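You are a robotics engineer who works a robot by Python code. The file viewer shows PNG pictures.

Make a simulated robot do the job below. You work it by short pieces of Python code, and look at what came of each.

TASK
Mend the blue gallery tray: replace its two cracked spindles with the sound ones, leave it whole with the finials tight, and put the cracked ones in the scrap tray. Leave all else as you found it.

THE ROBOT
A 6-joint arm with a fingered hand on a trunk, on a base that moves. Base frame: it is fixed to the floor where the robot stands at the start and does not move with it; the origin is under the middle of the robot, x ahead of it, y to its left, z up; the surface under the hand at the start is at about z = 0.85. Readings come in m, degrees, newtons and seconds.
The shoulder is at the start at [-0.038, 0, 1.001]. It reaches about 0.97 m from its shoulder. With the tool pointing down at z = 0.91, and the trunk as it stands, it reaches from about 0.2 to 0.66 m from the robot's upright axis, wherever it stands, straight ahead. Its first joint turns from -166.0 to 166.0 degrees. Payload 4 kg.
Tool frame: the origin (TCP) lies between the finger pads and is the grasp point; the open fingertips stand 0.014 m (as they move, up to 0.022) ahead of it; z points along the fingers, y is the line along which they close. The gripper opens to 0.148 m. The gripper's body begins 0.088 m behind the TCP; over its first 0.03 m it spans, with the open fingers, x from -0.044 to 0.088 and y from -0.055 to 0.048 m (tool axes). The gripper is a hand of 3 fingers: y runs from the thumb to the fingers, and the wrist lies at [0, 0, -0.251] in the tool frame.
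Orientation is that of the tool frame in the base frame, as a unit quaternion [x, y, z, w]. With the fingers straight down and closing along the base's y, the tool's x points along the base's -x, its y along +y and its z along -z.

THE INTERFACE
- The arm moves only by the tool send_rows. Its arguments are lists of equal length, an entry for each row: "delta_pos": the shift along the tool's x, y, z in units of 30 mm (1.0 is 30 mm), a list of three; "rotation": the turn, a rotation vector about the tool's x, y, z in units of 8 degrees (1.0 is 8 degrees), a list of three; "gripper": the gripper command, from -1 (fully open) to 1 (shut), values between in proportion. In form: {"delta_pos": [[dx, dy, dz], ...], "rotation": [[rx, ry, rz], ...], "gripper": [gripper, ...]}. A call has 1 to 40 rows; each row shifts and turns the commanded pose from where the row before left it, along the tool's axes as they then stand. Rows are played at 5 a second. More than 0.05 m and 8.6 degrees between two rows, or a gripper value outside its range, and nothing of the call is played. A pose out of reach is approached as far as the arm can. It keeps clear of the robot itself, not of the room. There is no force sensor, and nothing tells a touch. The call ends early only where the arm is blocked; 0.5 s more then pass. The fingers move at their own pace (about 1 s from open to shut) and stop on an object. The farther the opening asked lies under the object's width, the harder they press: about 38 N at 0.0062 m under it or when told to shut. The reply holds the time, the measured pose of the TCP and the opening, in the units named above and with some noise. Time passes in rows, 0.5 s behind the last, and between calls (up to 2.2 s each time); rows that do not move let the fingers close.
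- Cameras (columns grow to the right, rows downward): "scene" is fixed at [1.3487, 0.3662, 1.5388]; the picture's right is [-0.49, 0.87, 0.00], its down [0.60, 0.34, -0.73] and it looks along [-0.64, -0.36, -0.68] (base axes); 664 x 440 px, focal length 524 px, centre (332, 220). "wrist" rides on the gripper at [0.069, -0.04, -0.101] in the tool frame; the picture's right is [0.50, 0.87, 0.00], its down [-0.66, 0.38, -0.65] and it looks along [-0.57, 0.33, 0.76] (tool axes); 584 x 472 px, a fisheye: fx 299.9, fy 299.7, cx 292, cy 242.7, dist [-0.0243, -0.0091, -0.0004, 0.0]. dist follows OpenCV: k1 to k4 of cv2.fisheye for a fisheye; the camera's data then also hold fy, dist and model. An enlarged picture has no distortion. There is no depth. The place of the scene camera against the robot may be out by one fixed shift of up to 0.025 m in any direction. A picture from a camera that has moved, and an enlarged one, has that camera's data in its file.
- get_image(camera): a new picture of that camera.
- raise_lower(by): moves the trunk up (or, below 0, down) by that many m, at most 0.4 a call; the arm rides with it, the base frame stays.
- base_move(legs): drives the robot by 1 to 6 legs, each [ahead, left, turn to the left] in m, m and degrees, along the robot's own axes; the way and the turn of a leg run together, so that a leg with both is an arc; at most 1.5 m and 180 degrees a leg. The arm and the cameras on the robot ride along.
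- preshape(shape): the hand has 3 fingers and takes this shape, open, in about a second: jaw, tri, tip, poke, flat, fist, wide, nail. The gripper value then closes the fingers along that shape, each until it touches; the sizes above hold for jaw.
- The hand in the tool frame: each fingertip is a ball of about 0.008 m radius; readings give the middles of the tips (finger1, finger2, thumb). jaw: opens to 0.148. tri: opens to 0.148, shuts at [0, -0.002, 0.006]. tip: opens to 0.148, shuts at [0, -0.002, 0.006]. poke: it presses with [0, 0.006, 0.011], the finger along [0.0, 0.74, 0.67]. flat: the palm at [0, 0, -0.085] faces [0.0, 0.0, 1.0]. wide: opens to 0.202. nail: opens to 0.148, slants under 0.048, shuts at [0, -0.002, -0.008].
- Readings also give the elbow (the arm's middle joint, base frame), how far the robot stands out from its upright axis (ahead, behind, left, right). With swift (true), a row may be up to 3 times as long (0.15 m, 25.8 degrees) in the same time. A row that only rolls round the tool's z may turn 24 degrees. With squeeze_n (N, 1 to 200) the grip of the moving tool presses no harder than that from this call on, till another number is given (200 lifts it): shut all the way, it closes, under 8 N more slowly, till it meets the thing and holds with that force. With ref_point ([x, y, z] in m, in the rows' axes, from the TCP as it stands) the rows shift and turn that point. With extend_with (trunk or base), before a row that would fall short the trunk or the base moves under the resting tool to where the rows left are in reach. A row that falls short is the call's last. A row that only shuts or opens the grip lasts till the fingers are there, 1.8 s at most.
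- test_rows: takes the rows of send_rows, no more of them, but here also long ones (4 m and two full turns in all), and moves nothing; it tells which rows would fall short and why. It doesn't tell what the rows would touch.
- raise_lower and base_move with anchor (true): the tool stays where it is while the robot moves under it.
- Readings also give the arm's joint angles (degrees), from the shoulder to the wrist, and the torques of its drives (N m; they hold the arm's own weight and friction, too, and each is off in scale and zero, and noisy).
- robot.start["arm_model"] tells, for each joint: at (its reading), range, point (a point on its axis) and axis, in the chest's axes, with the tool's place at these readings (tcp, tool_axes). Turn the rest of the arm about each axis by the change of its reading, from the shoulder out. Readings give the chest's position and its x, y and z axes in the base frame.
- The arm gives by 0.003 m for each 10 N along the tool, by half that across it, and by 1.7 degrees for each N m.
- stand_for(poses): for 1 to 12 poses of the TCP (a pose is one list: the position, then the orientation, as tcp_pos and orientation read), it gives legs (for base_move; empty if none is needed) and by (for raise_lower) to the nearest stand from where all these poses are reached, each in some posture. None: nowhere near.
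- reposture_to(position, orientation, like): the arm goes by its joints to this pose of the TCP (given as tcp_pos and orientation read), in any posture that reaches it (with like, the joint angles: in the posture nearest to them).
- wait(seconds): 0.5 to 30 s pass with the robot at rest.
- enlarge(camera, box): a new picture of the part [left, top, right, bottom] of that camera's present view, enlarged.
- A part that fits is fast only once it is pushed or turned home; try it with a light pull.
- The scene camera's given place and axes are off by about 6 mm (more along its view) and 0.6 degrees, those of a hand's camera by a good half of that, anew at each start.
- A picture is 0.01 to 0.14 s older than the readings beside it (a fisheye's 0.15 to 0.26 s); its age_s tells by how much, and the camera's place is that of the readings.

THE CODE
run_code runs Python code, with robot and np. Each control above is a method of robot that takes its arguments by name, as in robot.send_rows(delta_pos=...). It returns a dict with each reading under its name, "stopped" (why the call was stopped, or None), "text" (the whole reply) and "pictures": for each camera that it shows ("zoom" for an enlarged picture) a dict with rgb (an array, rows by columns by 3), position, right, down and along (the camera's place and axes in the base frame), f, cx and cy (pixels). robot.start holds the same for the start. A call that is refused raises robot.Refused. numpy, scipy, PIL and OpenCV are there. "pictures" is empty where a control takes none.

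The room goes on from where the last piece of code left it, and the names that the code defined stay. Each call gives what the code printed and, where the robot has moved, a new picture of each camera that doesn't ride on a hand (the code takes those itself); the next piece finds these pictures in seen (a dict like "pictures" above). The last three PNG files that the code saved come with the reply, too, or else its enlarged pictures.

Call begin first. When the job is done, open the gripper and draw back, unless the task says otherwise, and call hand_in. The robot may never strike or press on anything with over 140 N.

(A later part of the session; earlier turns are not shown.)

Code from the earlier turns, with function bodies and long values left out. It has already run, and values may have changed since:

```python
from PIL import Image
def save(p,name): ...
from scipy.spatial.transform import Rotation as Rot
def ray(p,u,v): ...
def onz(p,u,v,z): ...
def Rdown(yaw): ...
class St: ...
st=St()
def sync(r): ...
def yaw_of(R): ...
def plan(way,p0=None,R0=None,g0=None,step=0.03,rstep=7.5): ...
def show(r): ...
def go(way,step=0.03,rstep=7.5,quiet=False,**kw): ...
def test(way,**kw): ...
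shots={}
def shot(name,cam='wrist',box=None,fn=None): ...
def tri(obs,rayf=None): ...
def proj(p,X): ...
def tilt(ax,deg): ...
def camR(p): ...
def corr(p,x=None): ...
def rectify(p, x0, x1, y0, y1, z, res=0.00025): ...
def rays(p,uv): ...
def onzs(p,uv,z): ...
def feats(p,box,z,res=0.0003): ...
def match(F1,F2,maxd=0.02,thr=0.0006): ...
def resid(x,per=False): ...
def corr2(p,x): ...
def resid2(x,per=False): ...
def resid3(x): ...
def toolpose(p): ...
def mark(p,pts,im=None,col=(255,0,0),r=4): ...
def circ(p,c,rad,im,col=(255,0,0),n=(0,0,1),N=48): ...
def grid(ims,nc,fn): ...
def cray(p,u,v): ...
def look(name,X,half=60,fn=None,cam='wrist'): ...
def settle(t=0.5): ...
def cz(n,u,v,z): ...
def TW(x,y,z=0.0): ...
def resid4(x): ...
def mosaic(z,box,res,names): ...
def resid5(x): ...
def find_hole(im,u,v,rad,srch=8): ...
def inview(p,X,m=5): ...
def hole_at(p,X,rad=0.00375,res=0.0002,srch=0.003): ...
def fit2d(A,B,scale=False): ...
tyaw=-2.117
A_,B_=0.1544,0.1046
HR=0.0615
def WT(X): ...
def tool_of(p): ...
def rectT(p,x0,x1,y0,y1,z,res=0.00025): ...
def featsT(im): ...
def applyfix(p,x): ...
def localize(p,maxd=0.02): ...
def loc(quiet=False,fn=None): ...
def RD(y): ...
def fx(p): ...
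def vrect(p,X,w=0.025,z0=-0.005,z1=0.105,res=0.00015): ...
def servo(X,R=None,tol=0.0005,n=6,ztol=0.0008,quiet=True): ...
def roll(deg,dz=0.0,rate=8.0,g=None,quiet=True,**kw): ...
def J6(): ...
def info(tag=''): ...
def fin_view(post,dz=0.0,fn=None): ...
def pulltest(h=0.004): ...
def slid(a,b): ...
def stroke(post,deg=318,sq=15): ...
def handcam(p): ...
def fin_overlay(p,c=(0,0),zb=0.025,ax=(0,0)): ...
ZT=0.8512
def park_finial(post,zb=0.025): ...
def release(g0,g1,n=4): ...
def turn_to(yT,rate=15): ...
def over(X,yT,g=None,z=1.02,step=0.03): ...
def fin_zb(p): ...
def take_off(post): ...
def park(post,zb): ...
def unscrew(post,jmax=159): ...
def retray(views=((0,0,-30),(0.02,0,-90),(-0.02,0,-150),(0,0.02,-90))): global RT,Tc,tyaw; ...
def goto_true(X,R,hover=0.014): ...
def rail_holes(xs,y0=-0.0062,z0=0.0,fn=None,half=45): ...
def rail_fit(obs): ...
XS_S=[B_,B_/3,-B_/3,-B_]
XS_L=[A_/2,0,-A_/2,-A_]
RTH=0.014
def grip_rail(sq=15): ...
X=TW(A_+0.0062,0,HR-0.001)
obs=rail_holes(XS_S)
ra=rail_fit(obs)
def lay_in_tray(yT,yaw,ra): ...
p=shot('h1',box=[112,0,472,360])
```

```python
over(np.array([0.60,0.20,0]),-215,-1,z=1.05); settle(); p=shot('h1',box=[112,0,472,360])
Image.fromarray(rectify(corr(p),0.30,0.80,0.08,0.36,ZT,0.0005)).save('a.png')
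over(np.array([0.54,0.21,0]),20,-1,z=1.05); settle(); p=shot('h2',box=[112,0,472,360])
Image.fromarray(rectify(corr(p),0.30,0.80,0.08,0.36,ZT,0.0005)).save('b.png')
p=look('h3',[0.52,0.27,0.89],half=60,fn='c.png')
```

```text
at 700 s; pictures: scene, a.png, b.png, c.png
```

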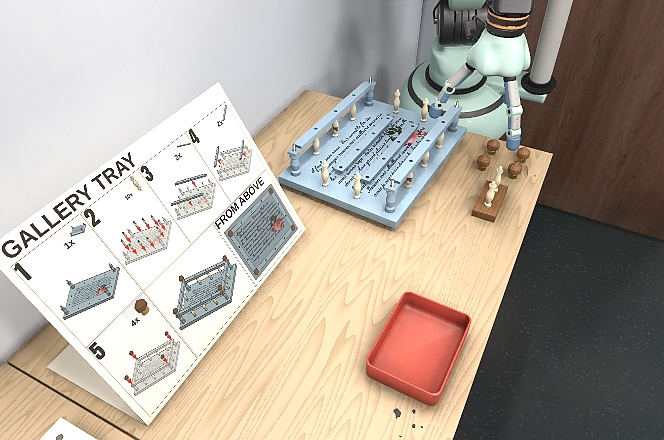

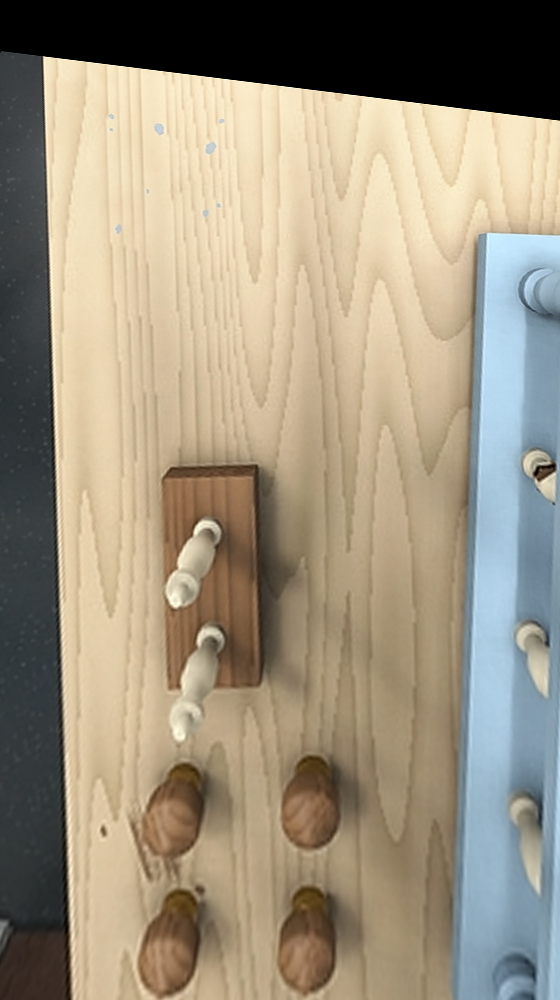

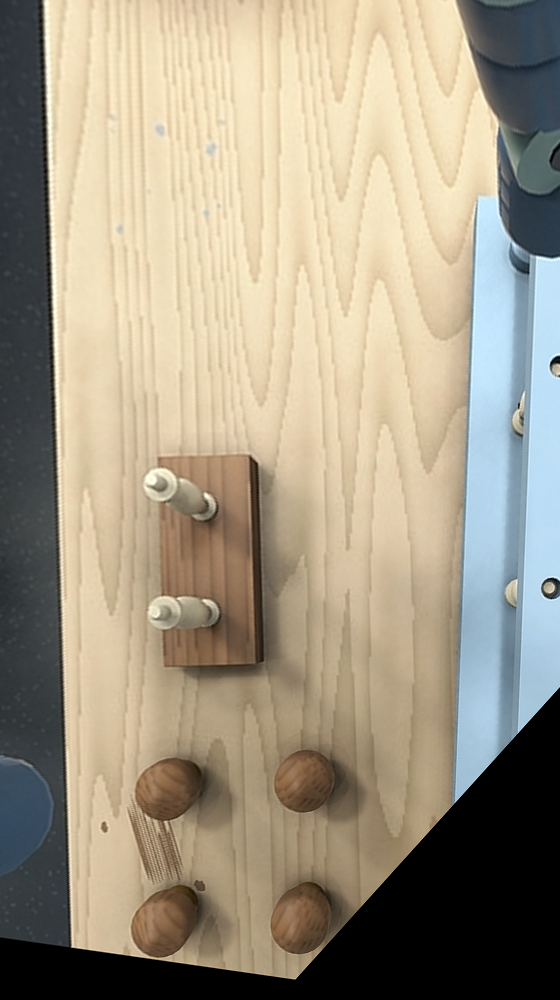

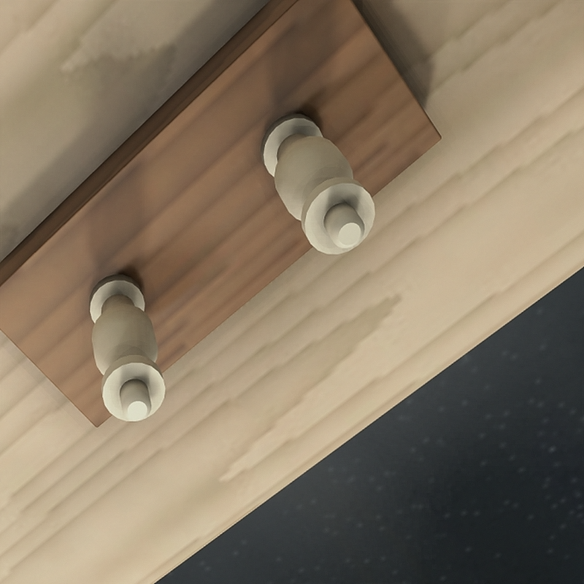

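```python
X=TW(0,B_-0.0062,HR-0.001)
over(X,-180,0.25); goto_true(X,RD(-180)); servo(X,RD(-180),tol=0.0006)
grip_rail(); loc()
go([(st.p+[0,0,0.005],None,None,0.001)],quiet=True); settle(); info(); loc()
b=shot('r1',box=[132,10,452,330],fn='a.png')
shot('s',cam='scene',box=[330,90,520,216],fn='b.png')
```

```text
loc n 478 rms 0.10 fix mm [ 0.24 -1.91 -0.25] deg [-0.02 -0.06  0.02] tray xyz mm [  0.07  98.71 139.08] yaw 179.96
servo 0 left mm [0.45 0.04 0.02] deg [0.08 0.23 0.04] fix [-0.7  0.1  1.4] -0.08
grip t 711.2 err [-0.4  0.8 -2.8] J6 105.9 open 0.0305 tq [-0.51, -13.45, -0.76, -6.29, 0.09, -0.13, -0.1] tips [[7.9, 9.1, 0.3], [-7.1, 10.0, 0.0], [-0.2, -22.1, 4.9]]
loc n 230 rms 0.10 fix mm [-0.65  0.12  1.47] deg [ 0.   -0.01 -0.07] tray xyz mm [-0.43 98.38 60.38] yaw 179.96
 t 712.9 err [-0.1  1.  -4. ] J6 105.9 open 0.0305 tq [-0.61, -13.73, -0.48, -6.56, 0.07, -0.1, -0.12] tips [[7.9, 9.1, 0.3], [-7.1, 10.0, 0.0], [-0.2, -22.1, 4.9]]
loc n 237 rms 0.09 fix mm [ 0.33 -0.45  1.11] deg [ 0.01 -0.    0.06] tray xyz mm [-0.47 98.4  64.9 ] yaw 179.98
at 713 s; pictures: scene, a.png, b.png
```

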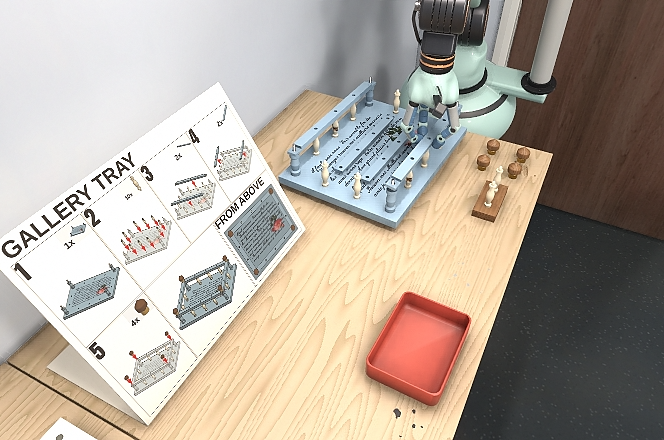

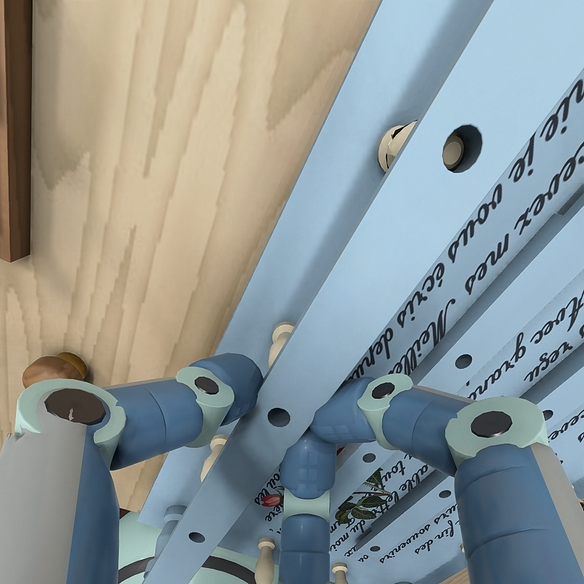

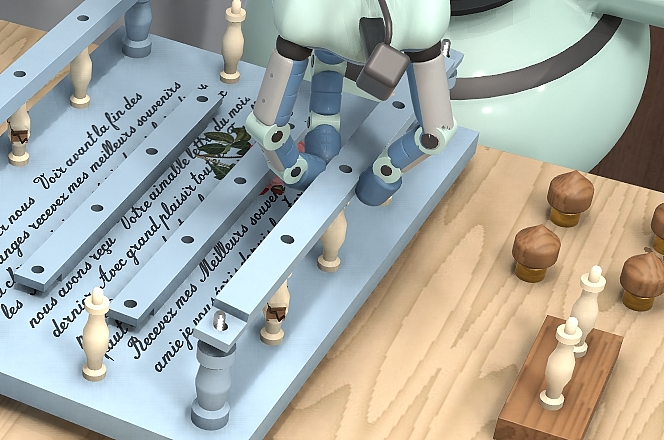

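```python
go([(st.p+[0,0,-0.005],None,None,0.001)],quiet=True); settle()
release(0.55,0.35,3); settle()
X=TW(0,B_-0.0058,HR-0.0015); servo(X,RD(-180),tol=0.0006)
def grip_rail(sq=6,g=0.635):
    go([(None,None,x) for x in (0.45,0.50,0.55,g)],squeeze_n=sq,quiet=True); info('grip'); settle(1.5); info('grip')
grip_rail(); loc()
go([(st.p+[0,0,0.005],None,None,0.001)],quiet=True); settle(); info(); loc()
obs=rail_holes(XS_L,z0=-0.001,fn='a.png'); ra=rail_fit(obs)
shot('s',cam='scene',box=[330,90,520,216],fn='b.png')
```

```text
servo 3 left mm [-0.03  0.28 -0.22] deg [-0.18 -0.11  0.03] fix [-0.1 -0.7  0.4] -0.03
grip t 722.0 err [ 0.5  1.4 -2.4] J6 105.5 open 0.0298 tq [-0.75, -14.18, -0.66, -6.64, 0.07, -0.04, -0.19] tips [[15.0, 9.5, 4.1], [-15.3, 9.1, 4.1], [0.0, -21.3, 5.8]]
grip t 723.5 err [ 0.5  1.3 -2.3] J6 105.5 open 0.0283 tq [-0.87, -14.24, -0.43, -6.43, 0.08, -0.08, -0.13] tips [[15.2, 8.6, 4.2], [-15.0, 9.0, 4.1], [0.5, -21.8, 5.4]]
loc n 246 rms 0.09 fix mm [-0.15 -0.6   0.44] deg [-0.01 -0.04 -0.02] tray xyz mm [ 0.03 98.52 60.19] yaw 179.96
 t 725.2 err [-1.1 -0.3 -2.6] J6 105.5 open 0.0283 tq [-0.38, -13.87, -0.65, -6.45, 0.08, -0.07, -0.14] tips [[14.0, 10.6, 3.4], [-13.8, 10.1, 3.9], [0.5, -21.8, 5.4]]
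loc n 260 rms 0.09 fix mm [-1.16 -0.95  0.75] deg [0.01 0.01 0.05] tray xyz mm [-0.15 98.62 65.06] yaw 180.01
  hole 0.0772 [77.9  -6.83 -1.  ] score 0.96 r 3.79
  hole 0 [ 0.31 -6.68 -1.  ] score 0.86 r 3.76
  hole -0.0772 [-77.48  -6.61  -1.  ] score 0.86 r 3.73
  hole -0.1544 [-148.86   -6.56   -1.  ] score 0.32 r 3.90
rail in hand: centre mm [ 0.64 -6.87 -1.5 ] yaw -0.05 pitch 0.09 res [ 0.   -0.01 -0.    0.03 -0.   -0.01]
at 725 s; pictures: scene, a.png, b.png
```

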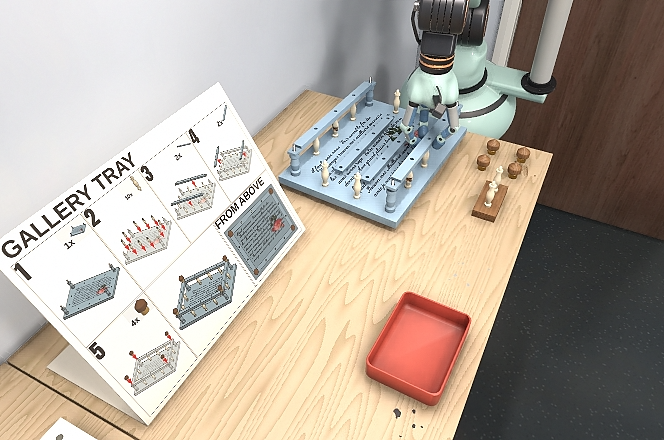

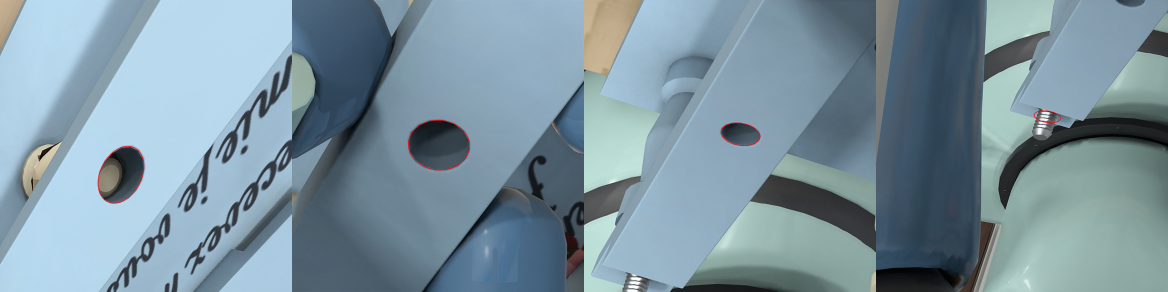

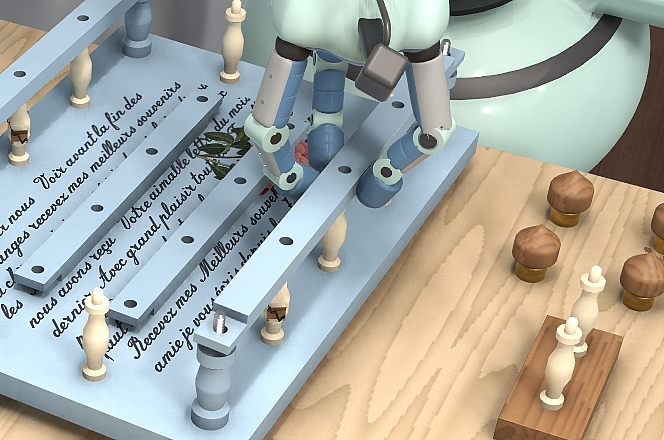

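```python
XS_L=[A_/2,0,-A_/2]
go([(st.p+[0,0,0.024],None,None,0.002),(st.p+[0,0,0.05],None,None,0.006)],quiet=True); settle(); info(); loc()
obs=rail_holes(XS_L,z0=-0.001,fn='a.png'); ra=rail_fit(obs)
shot('s',cam='scene',box=[330,70,520,196],fn='b.png')
```

```text
t 729.5 err [-0.9 -0.1 -4.1] J6 105.4 open 0.0288 tq [-0.42, -13.31, -0.41, -7.01, 0.05, -0.12, -0.14] tips [[14.0, 10.6, 3.4], [-13.5, 9.9, 3.4], [0.5, -21.8, 5.4]]
loc n 293 rms 0.09 fix mm [ 0.07 -0.75  0.2 ] deg [-0.01 -0.01  0.  ] tray xyz mm [  0.19  98.4  114.72] yaw 179.98
  hole 0.0772 [77.72 -7.31 -1.  ] score 0.77 r 3.83
  hole 0 [ 0.29 -6.79 -1.  ] score 0.85 r 3.80
  hole -0.0772 [-79.61  -6.48  -1.  ] score 0.82 r 3.84
rail in hand: centre mm [ 0.68 -7.06 -1.6 ] yaw 0.04 pitch 1.09 res [ 0.   -0.04  0.    0.07 -0.   -0.04]
at 730 s; pictures: scene, a.png, b.png
```

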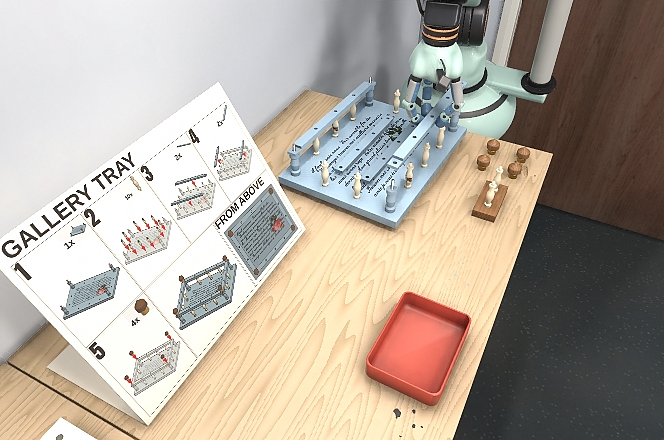

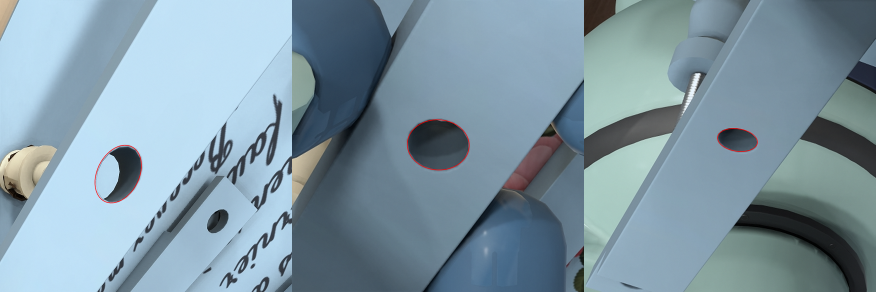

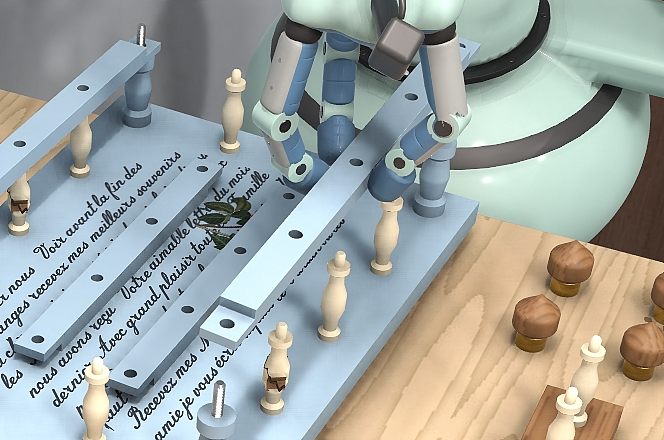

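```python
def rebase():
    st.p=st.tp.copy(); st.R=st.tR
def rd_offset():
    return np.array(st.last['tcp_pos'])-st.p
def lay_on_table(c,yaw_w,ra):
    rebase(); R=Rdown(yaw_w); X=np.array([c[0],c[1],0])-R.apply([ra[0],ra[1],0])
    go([([X[0],X[1],st.p[2]],R,None,0.012)],quiet=True); E=[]
    for z in (0.92,0.885,0.875):
        go([([X[0],X[1],z],None,None,0.01)],quiet=True); settle(); E.append(rd_offset())
    e=np.mean(E,0); print('offset',e*1000); st.p=st.p+e
    go([([X[0],X[1],ZT+0.0125],None,None,0.0015)],quiet=True); settle(); info()
lay_on_table((0.612,0.180),-180,ra)
obs=rail_holes(XS_L,z0=-0.001); ra=rail_fit(obs)
shot('r1',fn='a.png'); shot('s',cam='scene',box=[370,140,560,266],fn='b.png')
```

```text
offset [-0.3854  0.8237 -0.3667]
 t 739.8 err [-0.1 -0.3  1.6] J6 108.4 open 0.0288 tq [-1.01, -18.79, -0.65, -5.05, -0.03, 0.01, -0.13] tips [[14.0, 10.6, 3.4], [-13.5, 9.9, 3.4], [0.5, -21.8, 5.4]]
  hole 0.0772 [77.81 -7.17 -1.  ] score 0.96 r 3.72
  hole 0 [ 0.34 -6.7  -1.  ] score 0.76 r 3.81
  hole -0.0772 [-79.77  -6.28  -1.  ] score 0.80 r 3.86
rail in hand: centre mm [ 0.78 -6.94 -1.67] yaw 0.05 pitch 1.16 res [ 0.   -0.01  0.    0.02 -0.   -0.01]
at 740 s; pictures: scene, a.png, b.png
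```

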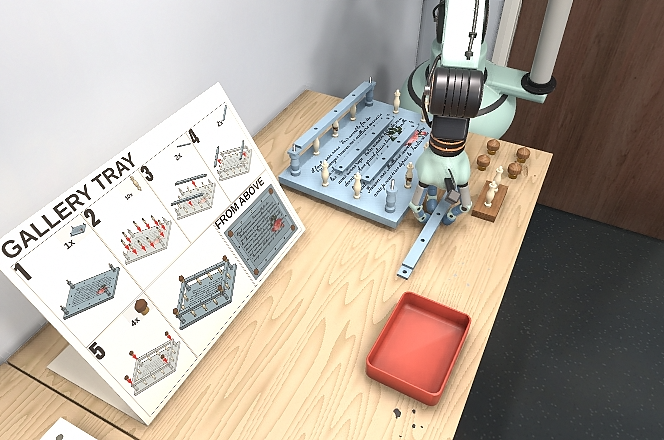

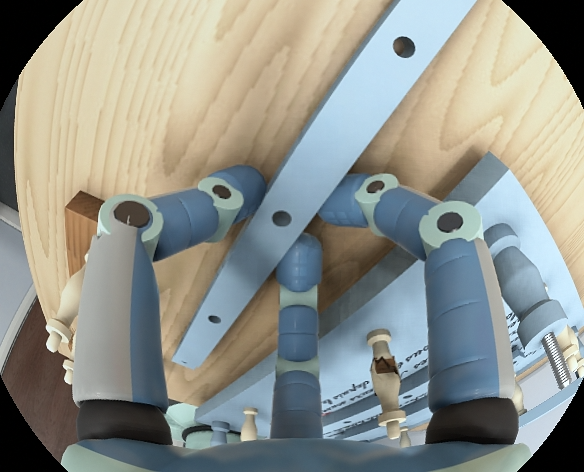

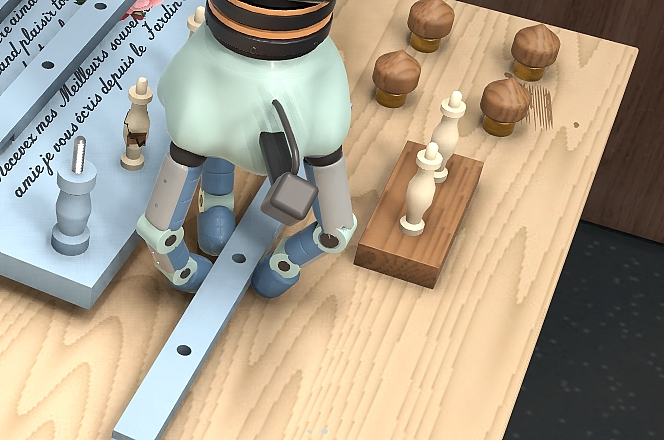

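```python
release(0.58,0.42,3); settle(); info()
obs=rail_holes(XS_L,z0=0.001); ra=rail_fit(obs)
RAILPOS=dict(L=(np.array(st.last['tcp_pos'])+st.R.apply(ra[:3]),st.p.copy(),st.R))
go([(st.p+[0,0,0.02],None,None,0.005),([st.p[0],st.p[1],1.0],None,None,0.02)],quiet=True); settle()
SP=dict(L=(A_/2,B_),R=(0,-B_))
over(TW(0.077,0.06),-180,0.3,z=1.0); go([(TW(0.077,0.19,0.12),None,None)],quiet=True); turn_to(-150); 
go([(TW(0.12,0.18,0.075),None,None,0.02)],quiet=True); settle(); loc(); shot('x',fn='a.png')
out=[]
for X in (TW(A_/2,B_,0.03),TW(0,B_,0.03),TW(A_,B_,0.035)):
    p=fx(look('x',X,half=70)); out.append(vrect(p,X,w=0.015,z1=0.08,res=0.000125))
grid(out,3,'b.png')
```

```text
t 742.4 err [-0.3  0.3  1.1] J6 108.5 open 0.0422 tq [-1.39, -18.53, -0.85, -5.54, -0.01, 0.0, -0.08] tips [[25.3, 13.8, 6.0], [-24.5, 14.4, 6.5], [0.4, -28.3, 6.1]]
  hole 0.0772 [77.49 -8.15  1.  ] score 0.94 r 3.66
  hole 0 [ 1.95 -8.1   1.  ] score 0.77 r 3.65
  hole -0.0772 [-73.86  -8.1    1.  ] score 0.80 r 3.61
rail in hand: centre mm [ 0.66 -7.49  3.07] yaw 0.02 pitch 0.12 res [-0.   -0.01  0.    0.01  0.   -0.01]
loc n 183 rms 0.13 fix mm [-1.8  -1.98  0.66] deg [-0.03 -0.08  0.08] tray xyz mm [119.69 179.22  75.8 ] yaw -149.97
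at 751 s; pictures: scene, a.png, b.png
```

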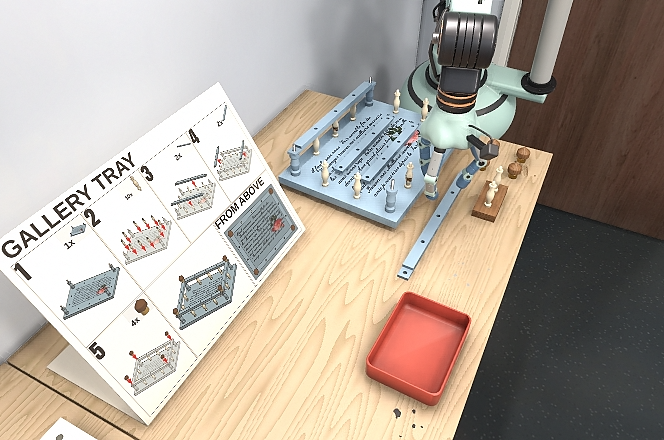

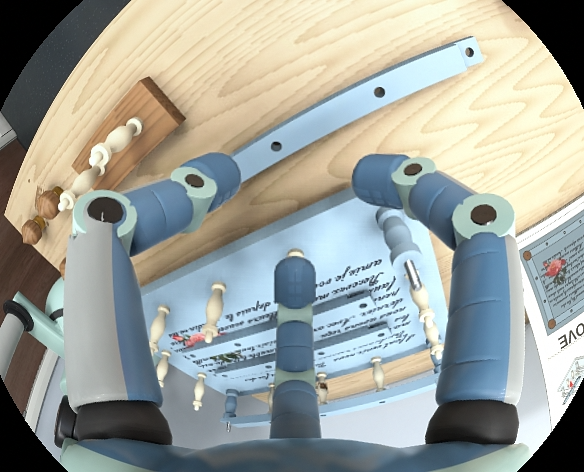

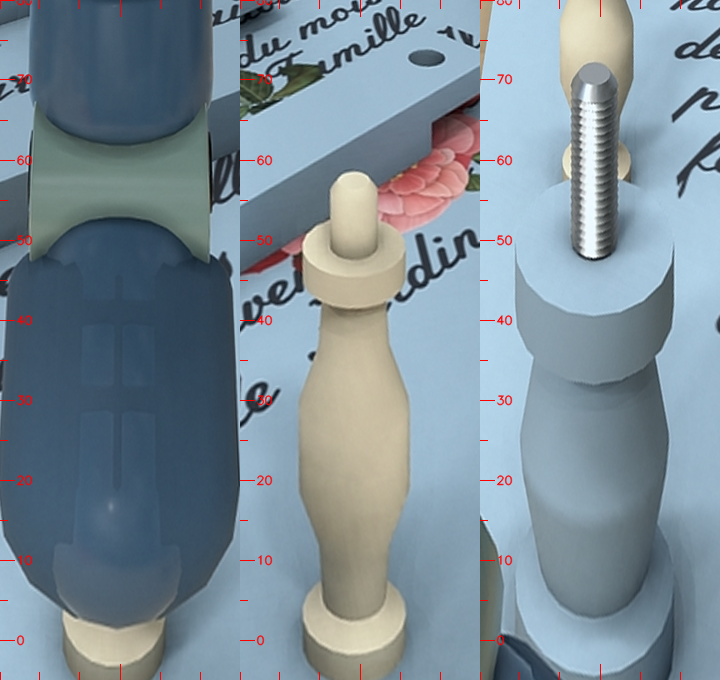

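```python
RTH=0.012
SPM=[(-0.008,0.002),(0,0.0065),(0.003,0.0065),(0.019,0.00685),(0.030,0.00685),(0.046,0.0065),(0.0492,0.0065),(0.0573,0.002)]
def sp_overlay(q,o,n=(0,0,1),im=None,col=(255,0,0),sel=(1,2,6,7)):
    im=q['rgb'].copy() if im is None else im; n=np.array(n,float); n/=np.linalg.norm(n)
    for i in sel: circ(q,np.array(o)+n*SPM[i][0],SPM[i][1],im,col,n=n)
    return im
SBOX=[222,110,372,290]
X=TW(*SP['L'],0.029)
over(X,-180,0.5,z=1.0); goto_true(X+[0,0,0.035],RD(-180),hover=0.01); settle(); loc()
go([(X+(st.p-st.tp),None,None,0.005)],quiet=True)
servo(X,RD(-180),tol=0.0005)
p=fx(shot('x',box=[217,120,377,280])); a=sp_overlay(p,TW(*SP['L'],0))
go([(None,None,0.7),(None,None,1)],squeeze_n=6,quiet=True); settle(1.0); info(); loc()
go([(st.p+[0,0,0.004],None,None,0.001)],quiet=True); settle(); info(); loc()
p=fx(shot('x',box=[217,120,377,280])); b=sp_overlay(handcam(p),[0,0,0.029],(0,0,-1))
grid([a,b],2,'a.png')
shot('s',cam='scene',box=[370,150,450,203],fn='b.png')
```

```text
loc n 284 rms 0.08 fix mm [0.79 0.19 0.48] deg [ 0.04 -0.02 -0.  ] tray xyz mm [ 77.17 104.76 121.7 ] yaw 180.14
loc n 210 rms 0.08 fix mm [-0.99 -0.34  0.32] deg [ 0.03 -0.02 -0.03] tray xyz mm [ 76.34 104.18  63.94] yaw 180.14
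servo 0 left mm [-0.09  0.   -0.33] deg [-0.08  0.11 -0.12] fix [-0.2  0.1  1.1] -0.09
 t 762.1 err [ 0.1 -0.1 -0.3] J6 103.6 open 0.0097 tq [-0.89, -17.78, -0.13, -6.64, 0.12, -0.14, -0.15] tips [[13.7, 6.6, 5.9], [-10.4, 6.1, 5.9], [0.3, -11.0, 6.0]]
loc n 116 rms 0.09 fix mm [-0.19  0.15  1.14] deg [-0.02 -0.02 -0.08] tray xyz mm [ 77.24 104.65  29.39] yaw 180.13
 t 763.6 err [-0.5  1.5  0.1] J6 103.6 open 0.0097 tq [-0.87, -17.62, -0.54, -6.64, 0.09, -0.09, -0.16] tips [[13.7, 6.6, 5.9], [-10.4, 6.1, 5.9], [0.3, -11.0, 6.0]]
loc n 106 rms 0.10 fix mm [-0.39 -1.56  1.2 ] deg [ 0.   -0.    0.01] tray xyz mm [ 77.09 104.73  32.82] yaw 180.15
at 764 s; pictures: scene, a.png, b.png
```

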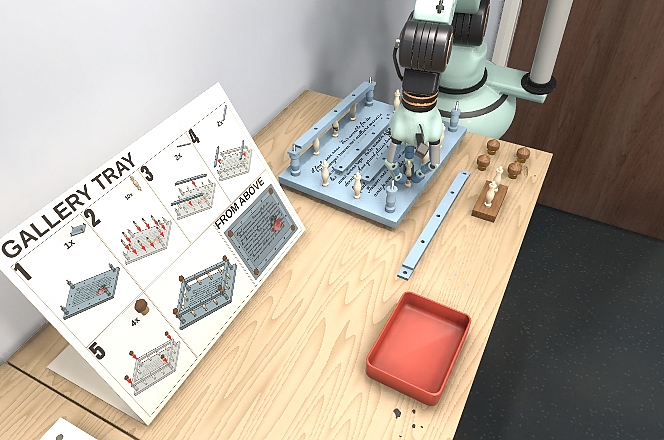

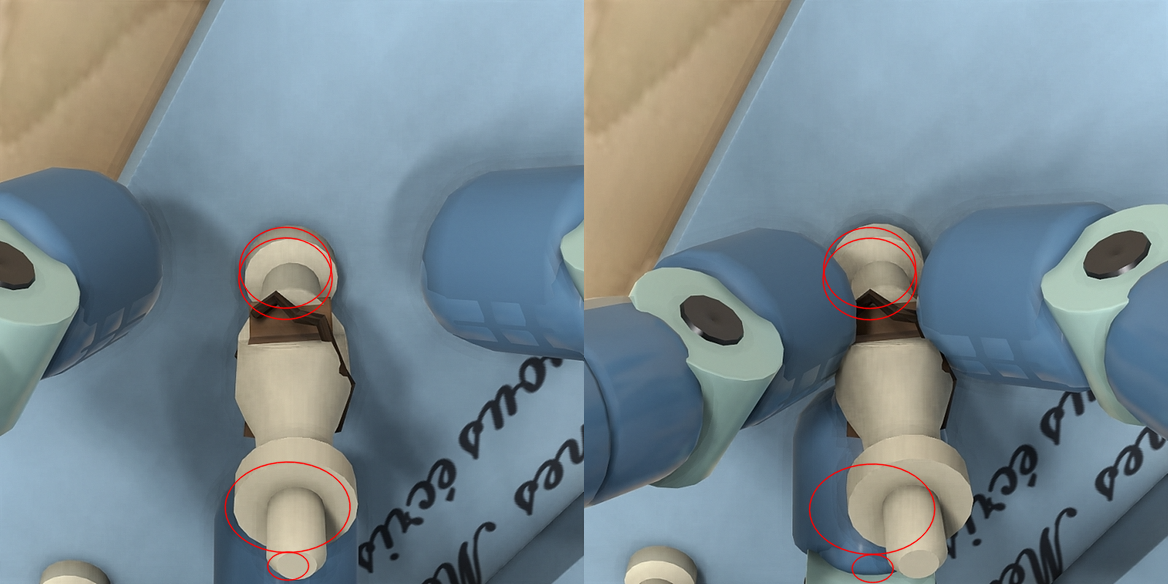

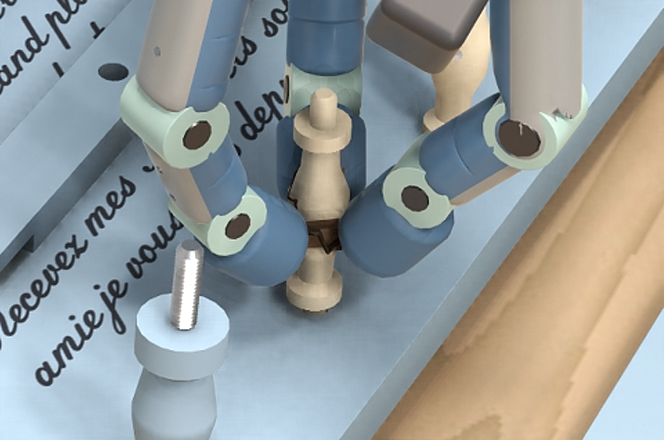

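```python
go([(st.p+[0,0,0.012],None,None,0.002),(st.p+[0,0,0.035],None,None,0.006)],quiet=True); settle(); loc()
p=fx(look('x',TW(*SP['L'],0),half=50)); Xh,sc_,rr_=hole_at(p,TW(*SP['L'],0)); print(WT(Xh)*1000,sc_,rr_)
im=p['rgb'].copy(); circ(p,Xh,rr_,im); Image.fromarray(im).save('c.png')
shot('s',cam='scene',box=[370,135,450,188],fn='b.png')
go([([st.p[0],st.p[1],1.02],None,None,0.015),([0.62,0.22,1.02],None,None)],quiet=True); turn_to(-20); settle()
shot('sc1'); look('sc1z',[0.885,0.25,0.87],half=70)
go([([0.64,0.10,1.08],None,None)],quiet=True); settle(); look('sc2z',[0.885,0.25,0.87],half=70)
grid([shots['sc1z']['rgb'],shots['sc2z']['rgb']],2,'a.png')
```

```text
loc n 171 rms 0.09 fix mm [-0.93  0.03  0.45] deg [-0.01 -0.01  0.02] tray xyz mm [ 77.01 104.55  67.99] yaw 180.14
[ 78.0049 104.582    0.    ] 0.9117462635040283 0.003370256351896947
at 774 s; pictures: scene, c.png, b.png, a.png
```

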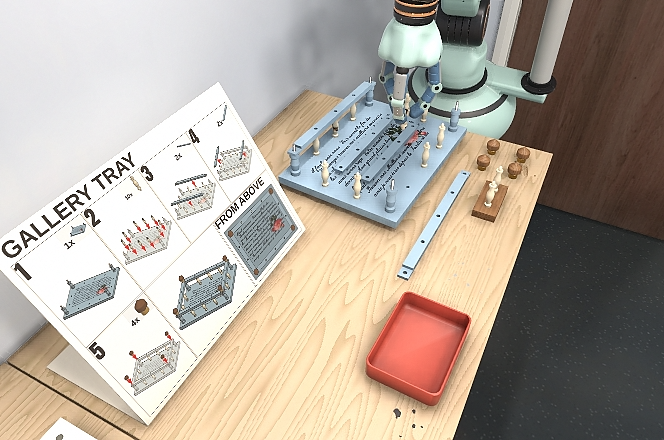

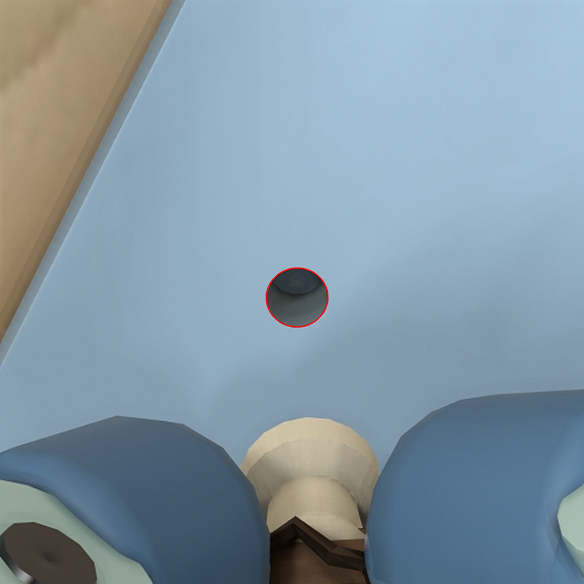

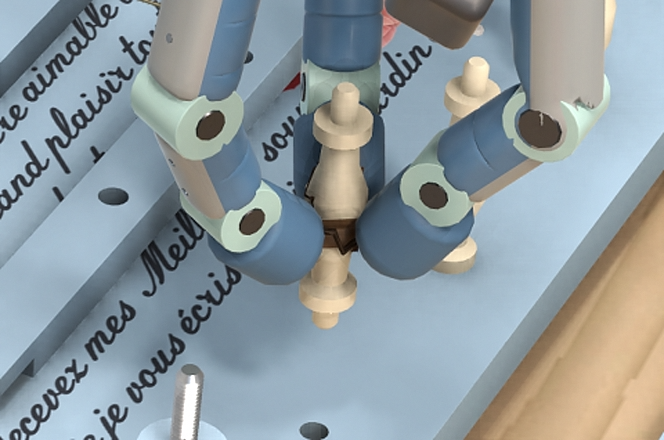

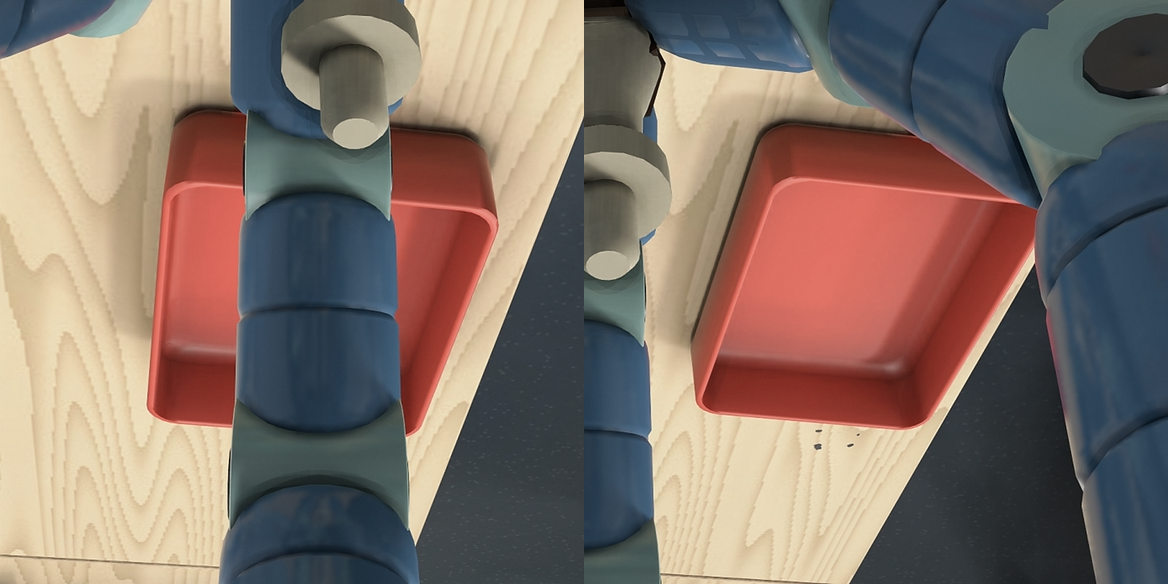

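```python
HOLE=dict(L=np.array([0.0780,0.10458]))
print(tri([('sc1z',168,188),('sc2z',191,183)],cray)); print(tri([('sc1z',150,412),('sc2z',114,405)],cray))
for n,u,v in [('sc1z',495,218),('sc1z',168,188),('sc2z',338,424),('sc2z',114,405),('sc2z',300,192),('sc2z',152,275),('sc2z',400,315),('sc2z',220,422)]: print(cz(n,u,v,0.882))
def Rtilt(t,yaw=-134,head=16):
    ax=np.array([np.sin(np.radians(head)),-np.cos(np.radians(head)),0]); return Rot.from_rotvec(ax*np.radians(t))*Rdown(yaw)
print(Rtilt(45).apply([0,0,1]))
for t in (35,40,45,50):
    print(t,test([([0.62,0.2,1.02],Rdown(-134),None),([0.72,0.22,1.0],Rtilt(t),None),([0.875,0.252,0.94],None,None),([0.875,0.252,0.895],None,None)]))
```

```text
(array([0.8244, 0.2025, 0.8886]), array([0.1082, 0.1082]))
(array([0.9592, 0.2038, 0.8895]), array([0.4438, 0.4438]))
[0.8317 0.3094 0.882 ]
[0.8326 0.2024 0.882 ]
[0.9688 0.3129 0.882 ]
[0.9701 0.2071 0.882 ]
[0.8286 0.2465 0.882 ]
[0.8818 0.203  0.882 ]
[0.8905 0.3109 0.882 ]
[0.9756 0.2585 0.882 ]
[ 0.6797  0.1949 -0.7071]
35 would fall short: row 10 (row 10: the arm is stretched; short by 0.005 m and 0.0 degrees; another posture of the arm reaches the last pose; with extend_with the robot looks for a place from which the rows are in reach)
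fingertips at the last pose, as now bent (base frame): [[0.889, 0.257, 0.899], [0.877, 0.243, 0.887], [0.871, 0.262, 0.887]]
40 every row is in reach
fingertips at the last pose, as now bent (base frame): [[0.889, 0.257, 0.901], [0.877, 0.243, 0.887], [0.871, 0.263, 0.886]]
45 every row is in reach
fingertips at the last pose, as now bent (base frame): [[0.888, 0.257, 0.902], [0.878, 0.243, 0.887], [0.872, 0.263, 0.886]]
50 every row is in reach
fingertips at the last pose, as now bent (base frame): [[0.888, 0.257, 0.903], [0.879, 0.243, 0.887], [0.873, 0.263, 0.886]]
at 774 s; pictures: scene
```

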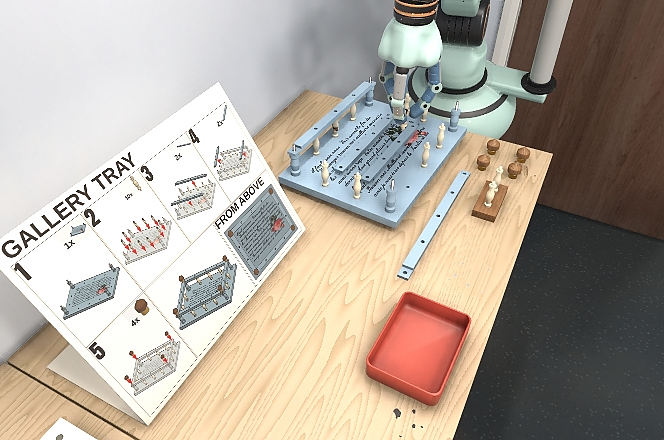

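```python
def to_scrap(x=0.882,y=0.254):
    go([([0.62,0.2,1.03],None,None)],quiet=True); turn_to(-134-tyaw)
    go([([0.72,0.22,1.0],Rtilt(43),None,0.015),([x,y,0.95],None,None,0.02),([x,y,0.91],None,None,0.01)],quiet=True); settle()
    e=rd_offset(); print(e*1000); st.p=st.p+e
    go([([x,y,0.891],None,None,0.005)]); settle()
to_scrap()
shot('x',fn='a.png'); shot('s',cam='scene',box=[330,250,510,410],fn='b.png')
```

```text
[-0.4 -0.4  0.1]
t 783.5 tcp [0.8835, 0.2541, 0.891] err mm [1.5 0.1 0. ] rot err [ 0.07 -0.31 -0.28] open 0.009 J [-17.0, 52.5, 0.0, 43.0, -6.0, 30.4, 63.5] stopped None
at 784 s; pictures: scene, a.png, b.png
```

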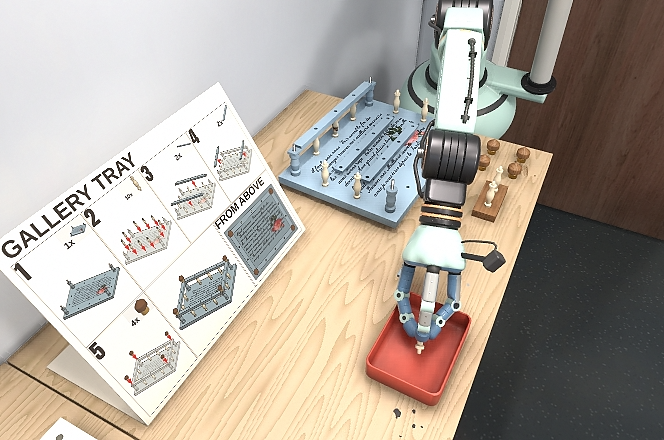

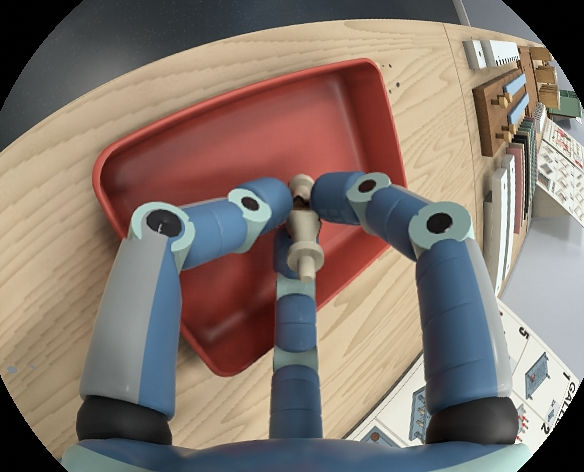

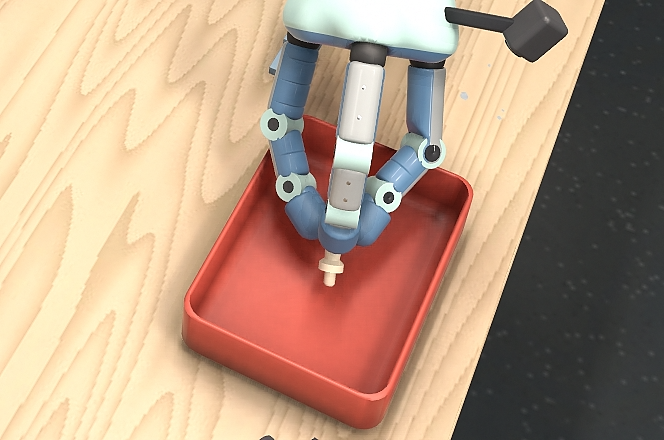

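```python
go([(st.p+[0,0,-0.004],None,None,0.002)],quiet=True)
release(0.8,0.55,4); settle(1.0); shot('x',fn='a.png')
def from_scrap():
    go([(st.p+[0,0,0.02],None,None,0.008),(st.p+[0,0,0.06],None,None,0.02),([0.72,0.22,1.0],None,None),([0.62,0.2,1.03],Rdown(-134),None,0.015)],quiet=True)
from_scrap()
shot('s',cam='scene',box=[330,280,510,410],fn='b.png')
```

```text
at 792 s; pictures: scene, a.png, b.png
```

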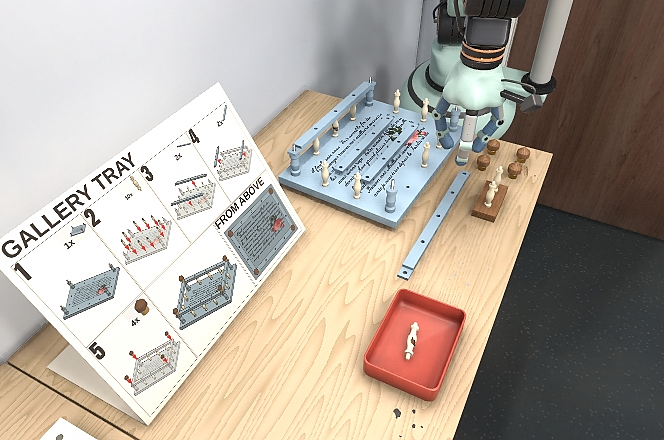

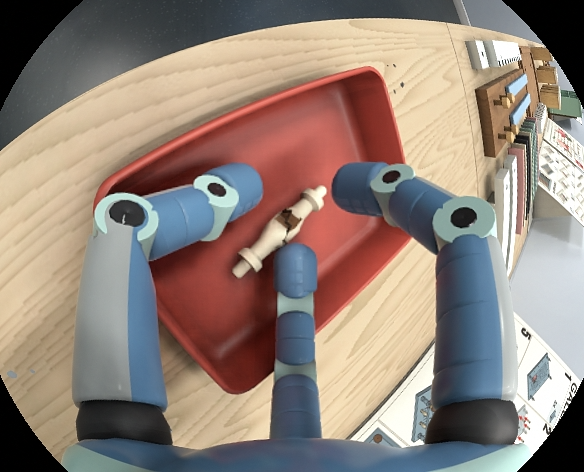

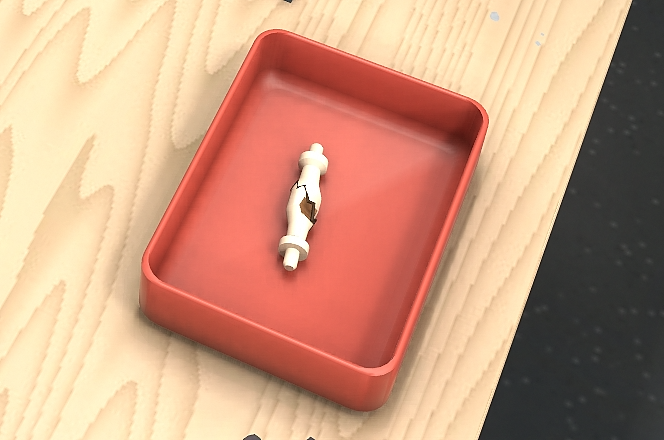

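```python
go([([0.542,0.253,1.0],Rdown(-150),0.5)],quiet=True); settle(); e=rd_offset(); print(e*1000); st.p=st.p+e
go([([0.542,0.253,0.955],None,None,0.01)],quiet=True); settle()
a=shot('sa',box=[202,70,382,250]); roll(120,rate=12); settle(); b=shot('sb',box=[202,70,382,250]); roll(-120,rate=12); settle()
grid([a['rgb'],b['rgb']],2,'a.png'); info()
```

```text
[1.2 0.6 0.8]
 t 801.8 err [ 0.2  0.8 -2.5] J6 90.9 open 0.0367 tq [-1.77, -17.74, -0.54, -6.53, 0.09, -0.11, -0.16] tips [[22.1, 12.9, 6.6], [-22.9, 12.8, 5.7], [0.2, -26.8, 6.5]]
at 802 s; pictures: scene, a.png
```

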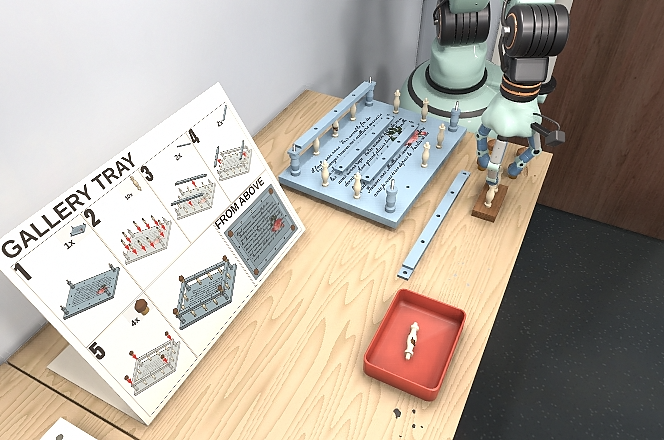

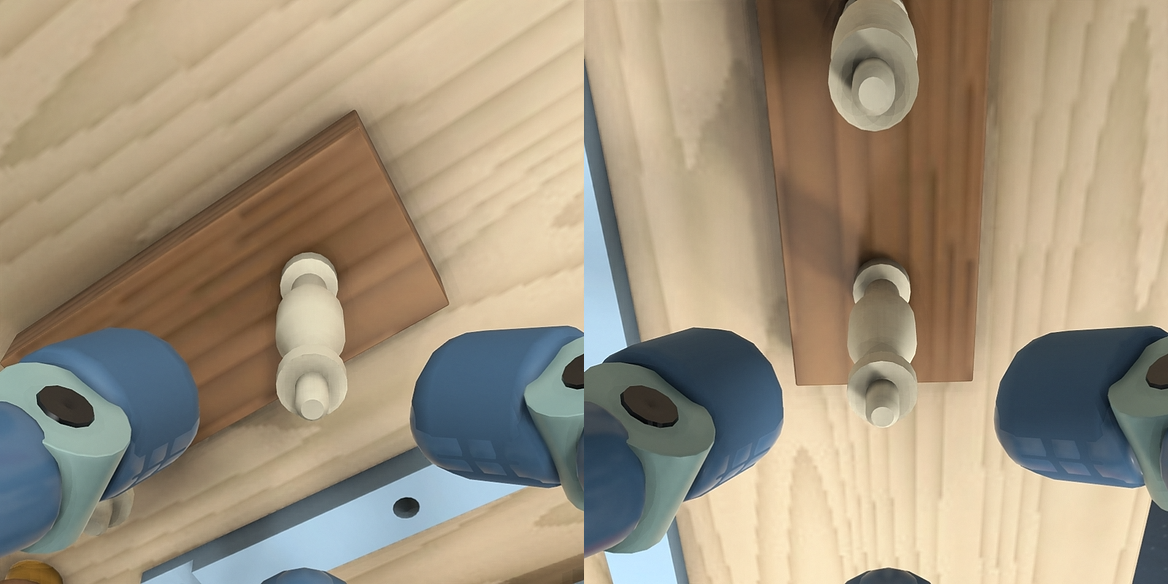

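```python
def rolled(q,deg):
    "hand camera of a picture taken after rolling by deg, in the first tool frame"
    Rz=Rot.from_euler('z',-deg,degrees=True); q=dict(q)
    for k in('position','right','down','along'): q[k]=Rz.apply(q[k])
    return q
qa=handcam(shots['sa']); qb=rolled(handcam(shots['sb']),120)
tip,e=tri([(qa,312.5,410),(qb,299,417)]); print(tip*1000,e)
print(tri([(qa,309,282),(qb,298,286)]))
o=tip+[0,0,0.0573]
grid([sp_overlay(qa,o,(0,0,-1)),sp_overlay(qb,o,(0,0,-1))],2,'a.png')
d=st.R.apply(o-[0,0,0.029]); print('move',d*1000,'holder top',st.p[2]+st.R.apply(o)[2])
go([(st.p+[d[0],d[1],0],None,None),(st.p+d+[0,0,0.01],None,None,0.008),(st.p+d,None,None,0.003)],quiet=True); settle(); info()
SBOX=[212,130,372,290]
p=shot('sc',box=SBOX); Image.fromarray(sp_overlay(handcam(p),[0,0,0.029],(0,0,-1))).save('b.png')
```

```text
[ 0.8997  1.34   29.5355] [0.1254 0.1254]
(array([0.0007, 0.0014, 0.0869]), array([0.2042, 0.2042]))
move [  1.4491  -0.7106 -57.8355] holder top 0.8681644576618006
 t 804.7 err [-0.9  0.1 -2.6] J6 91.0 open 0.0367 tq [-1.67, -18.35, -0.57, -6.3, 0.09, -0.08, -0.15] tips [[22.1, 12.9, 6.6], [-22.9, 12.8, 5.7], [0.2, -26.8, 6.5]]
at 805 s; pictures: scene, a.png, b.png
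```

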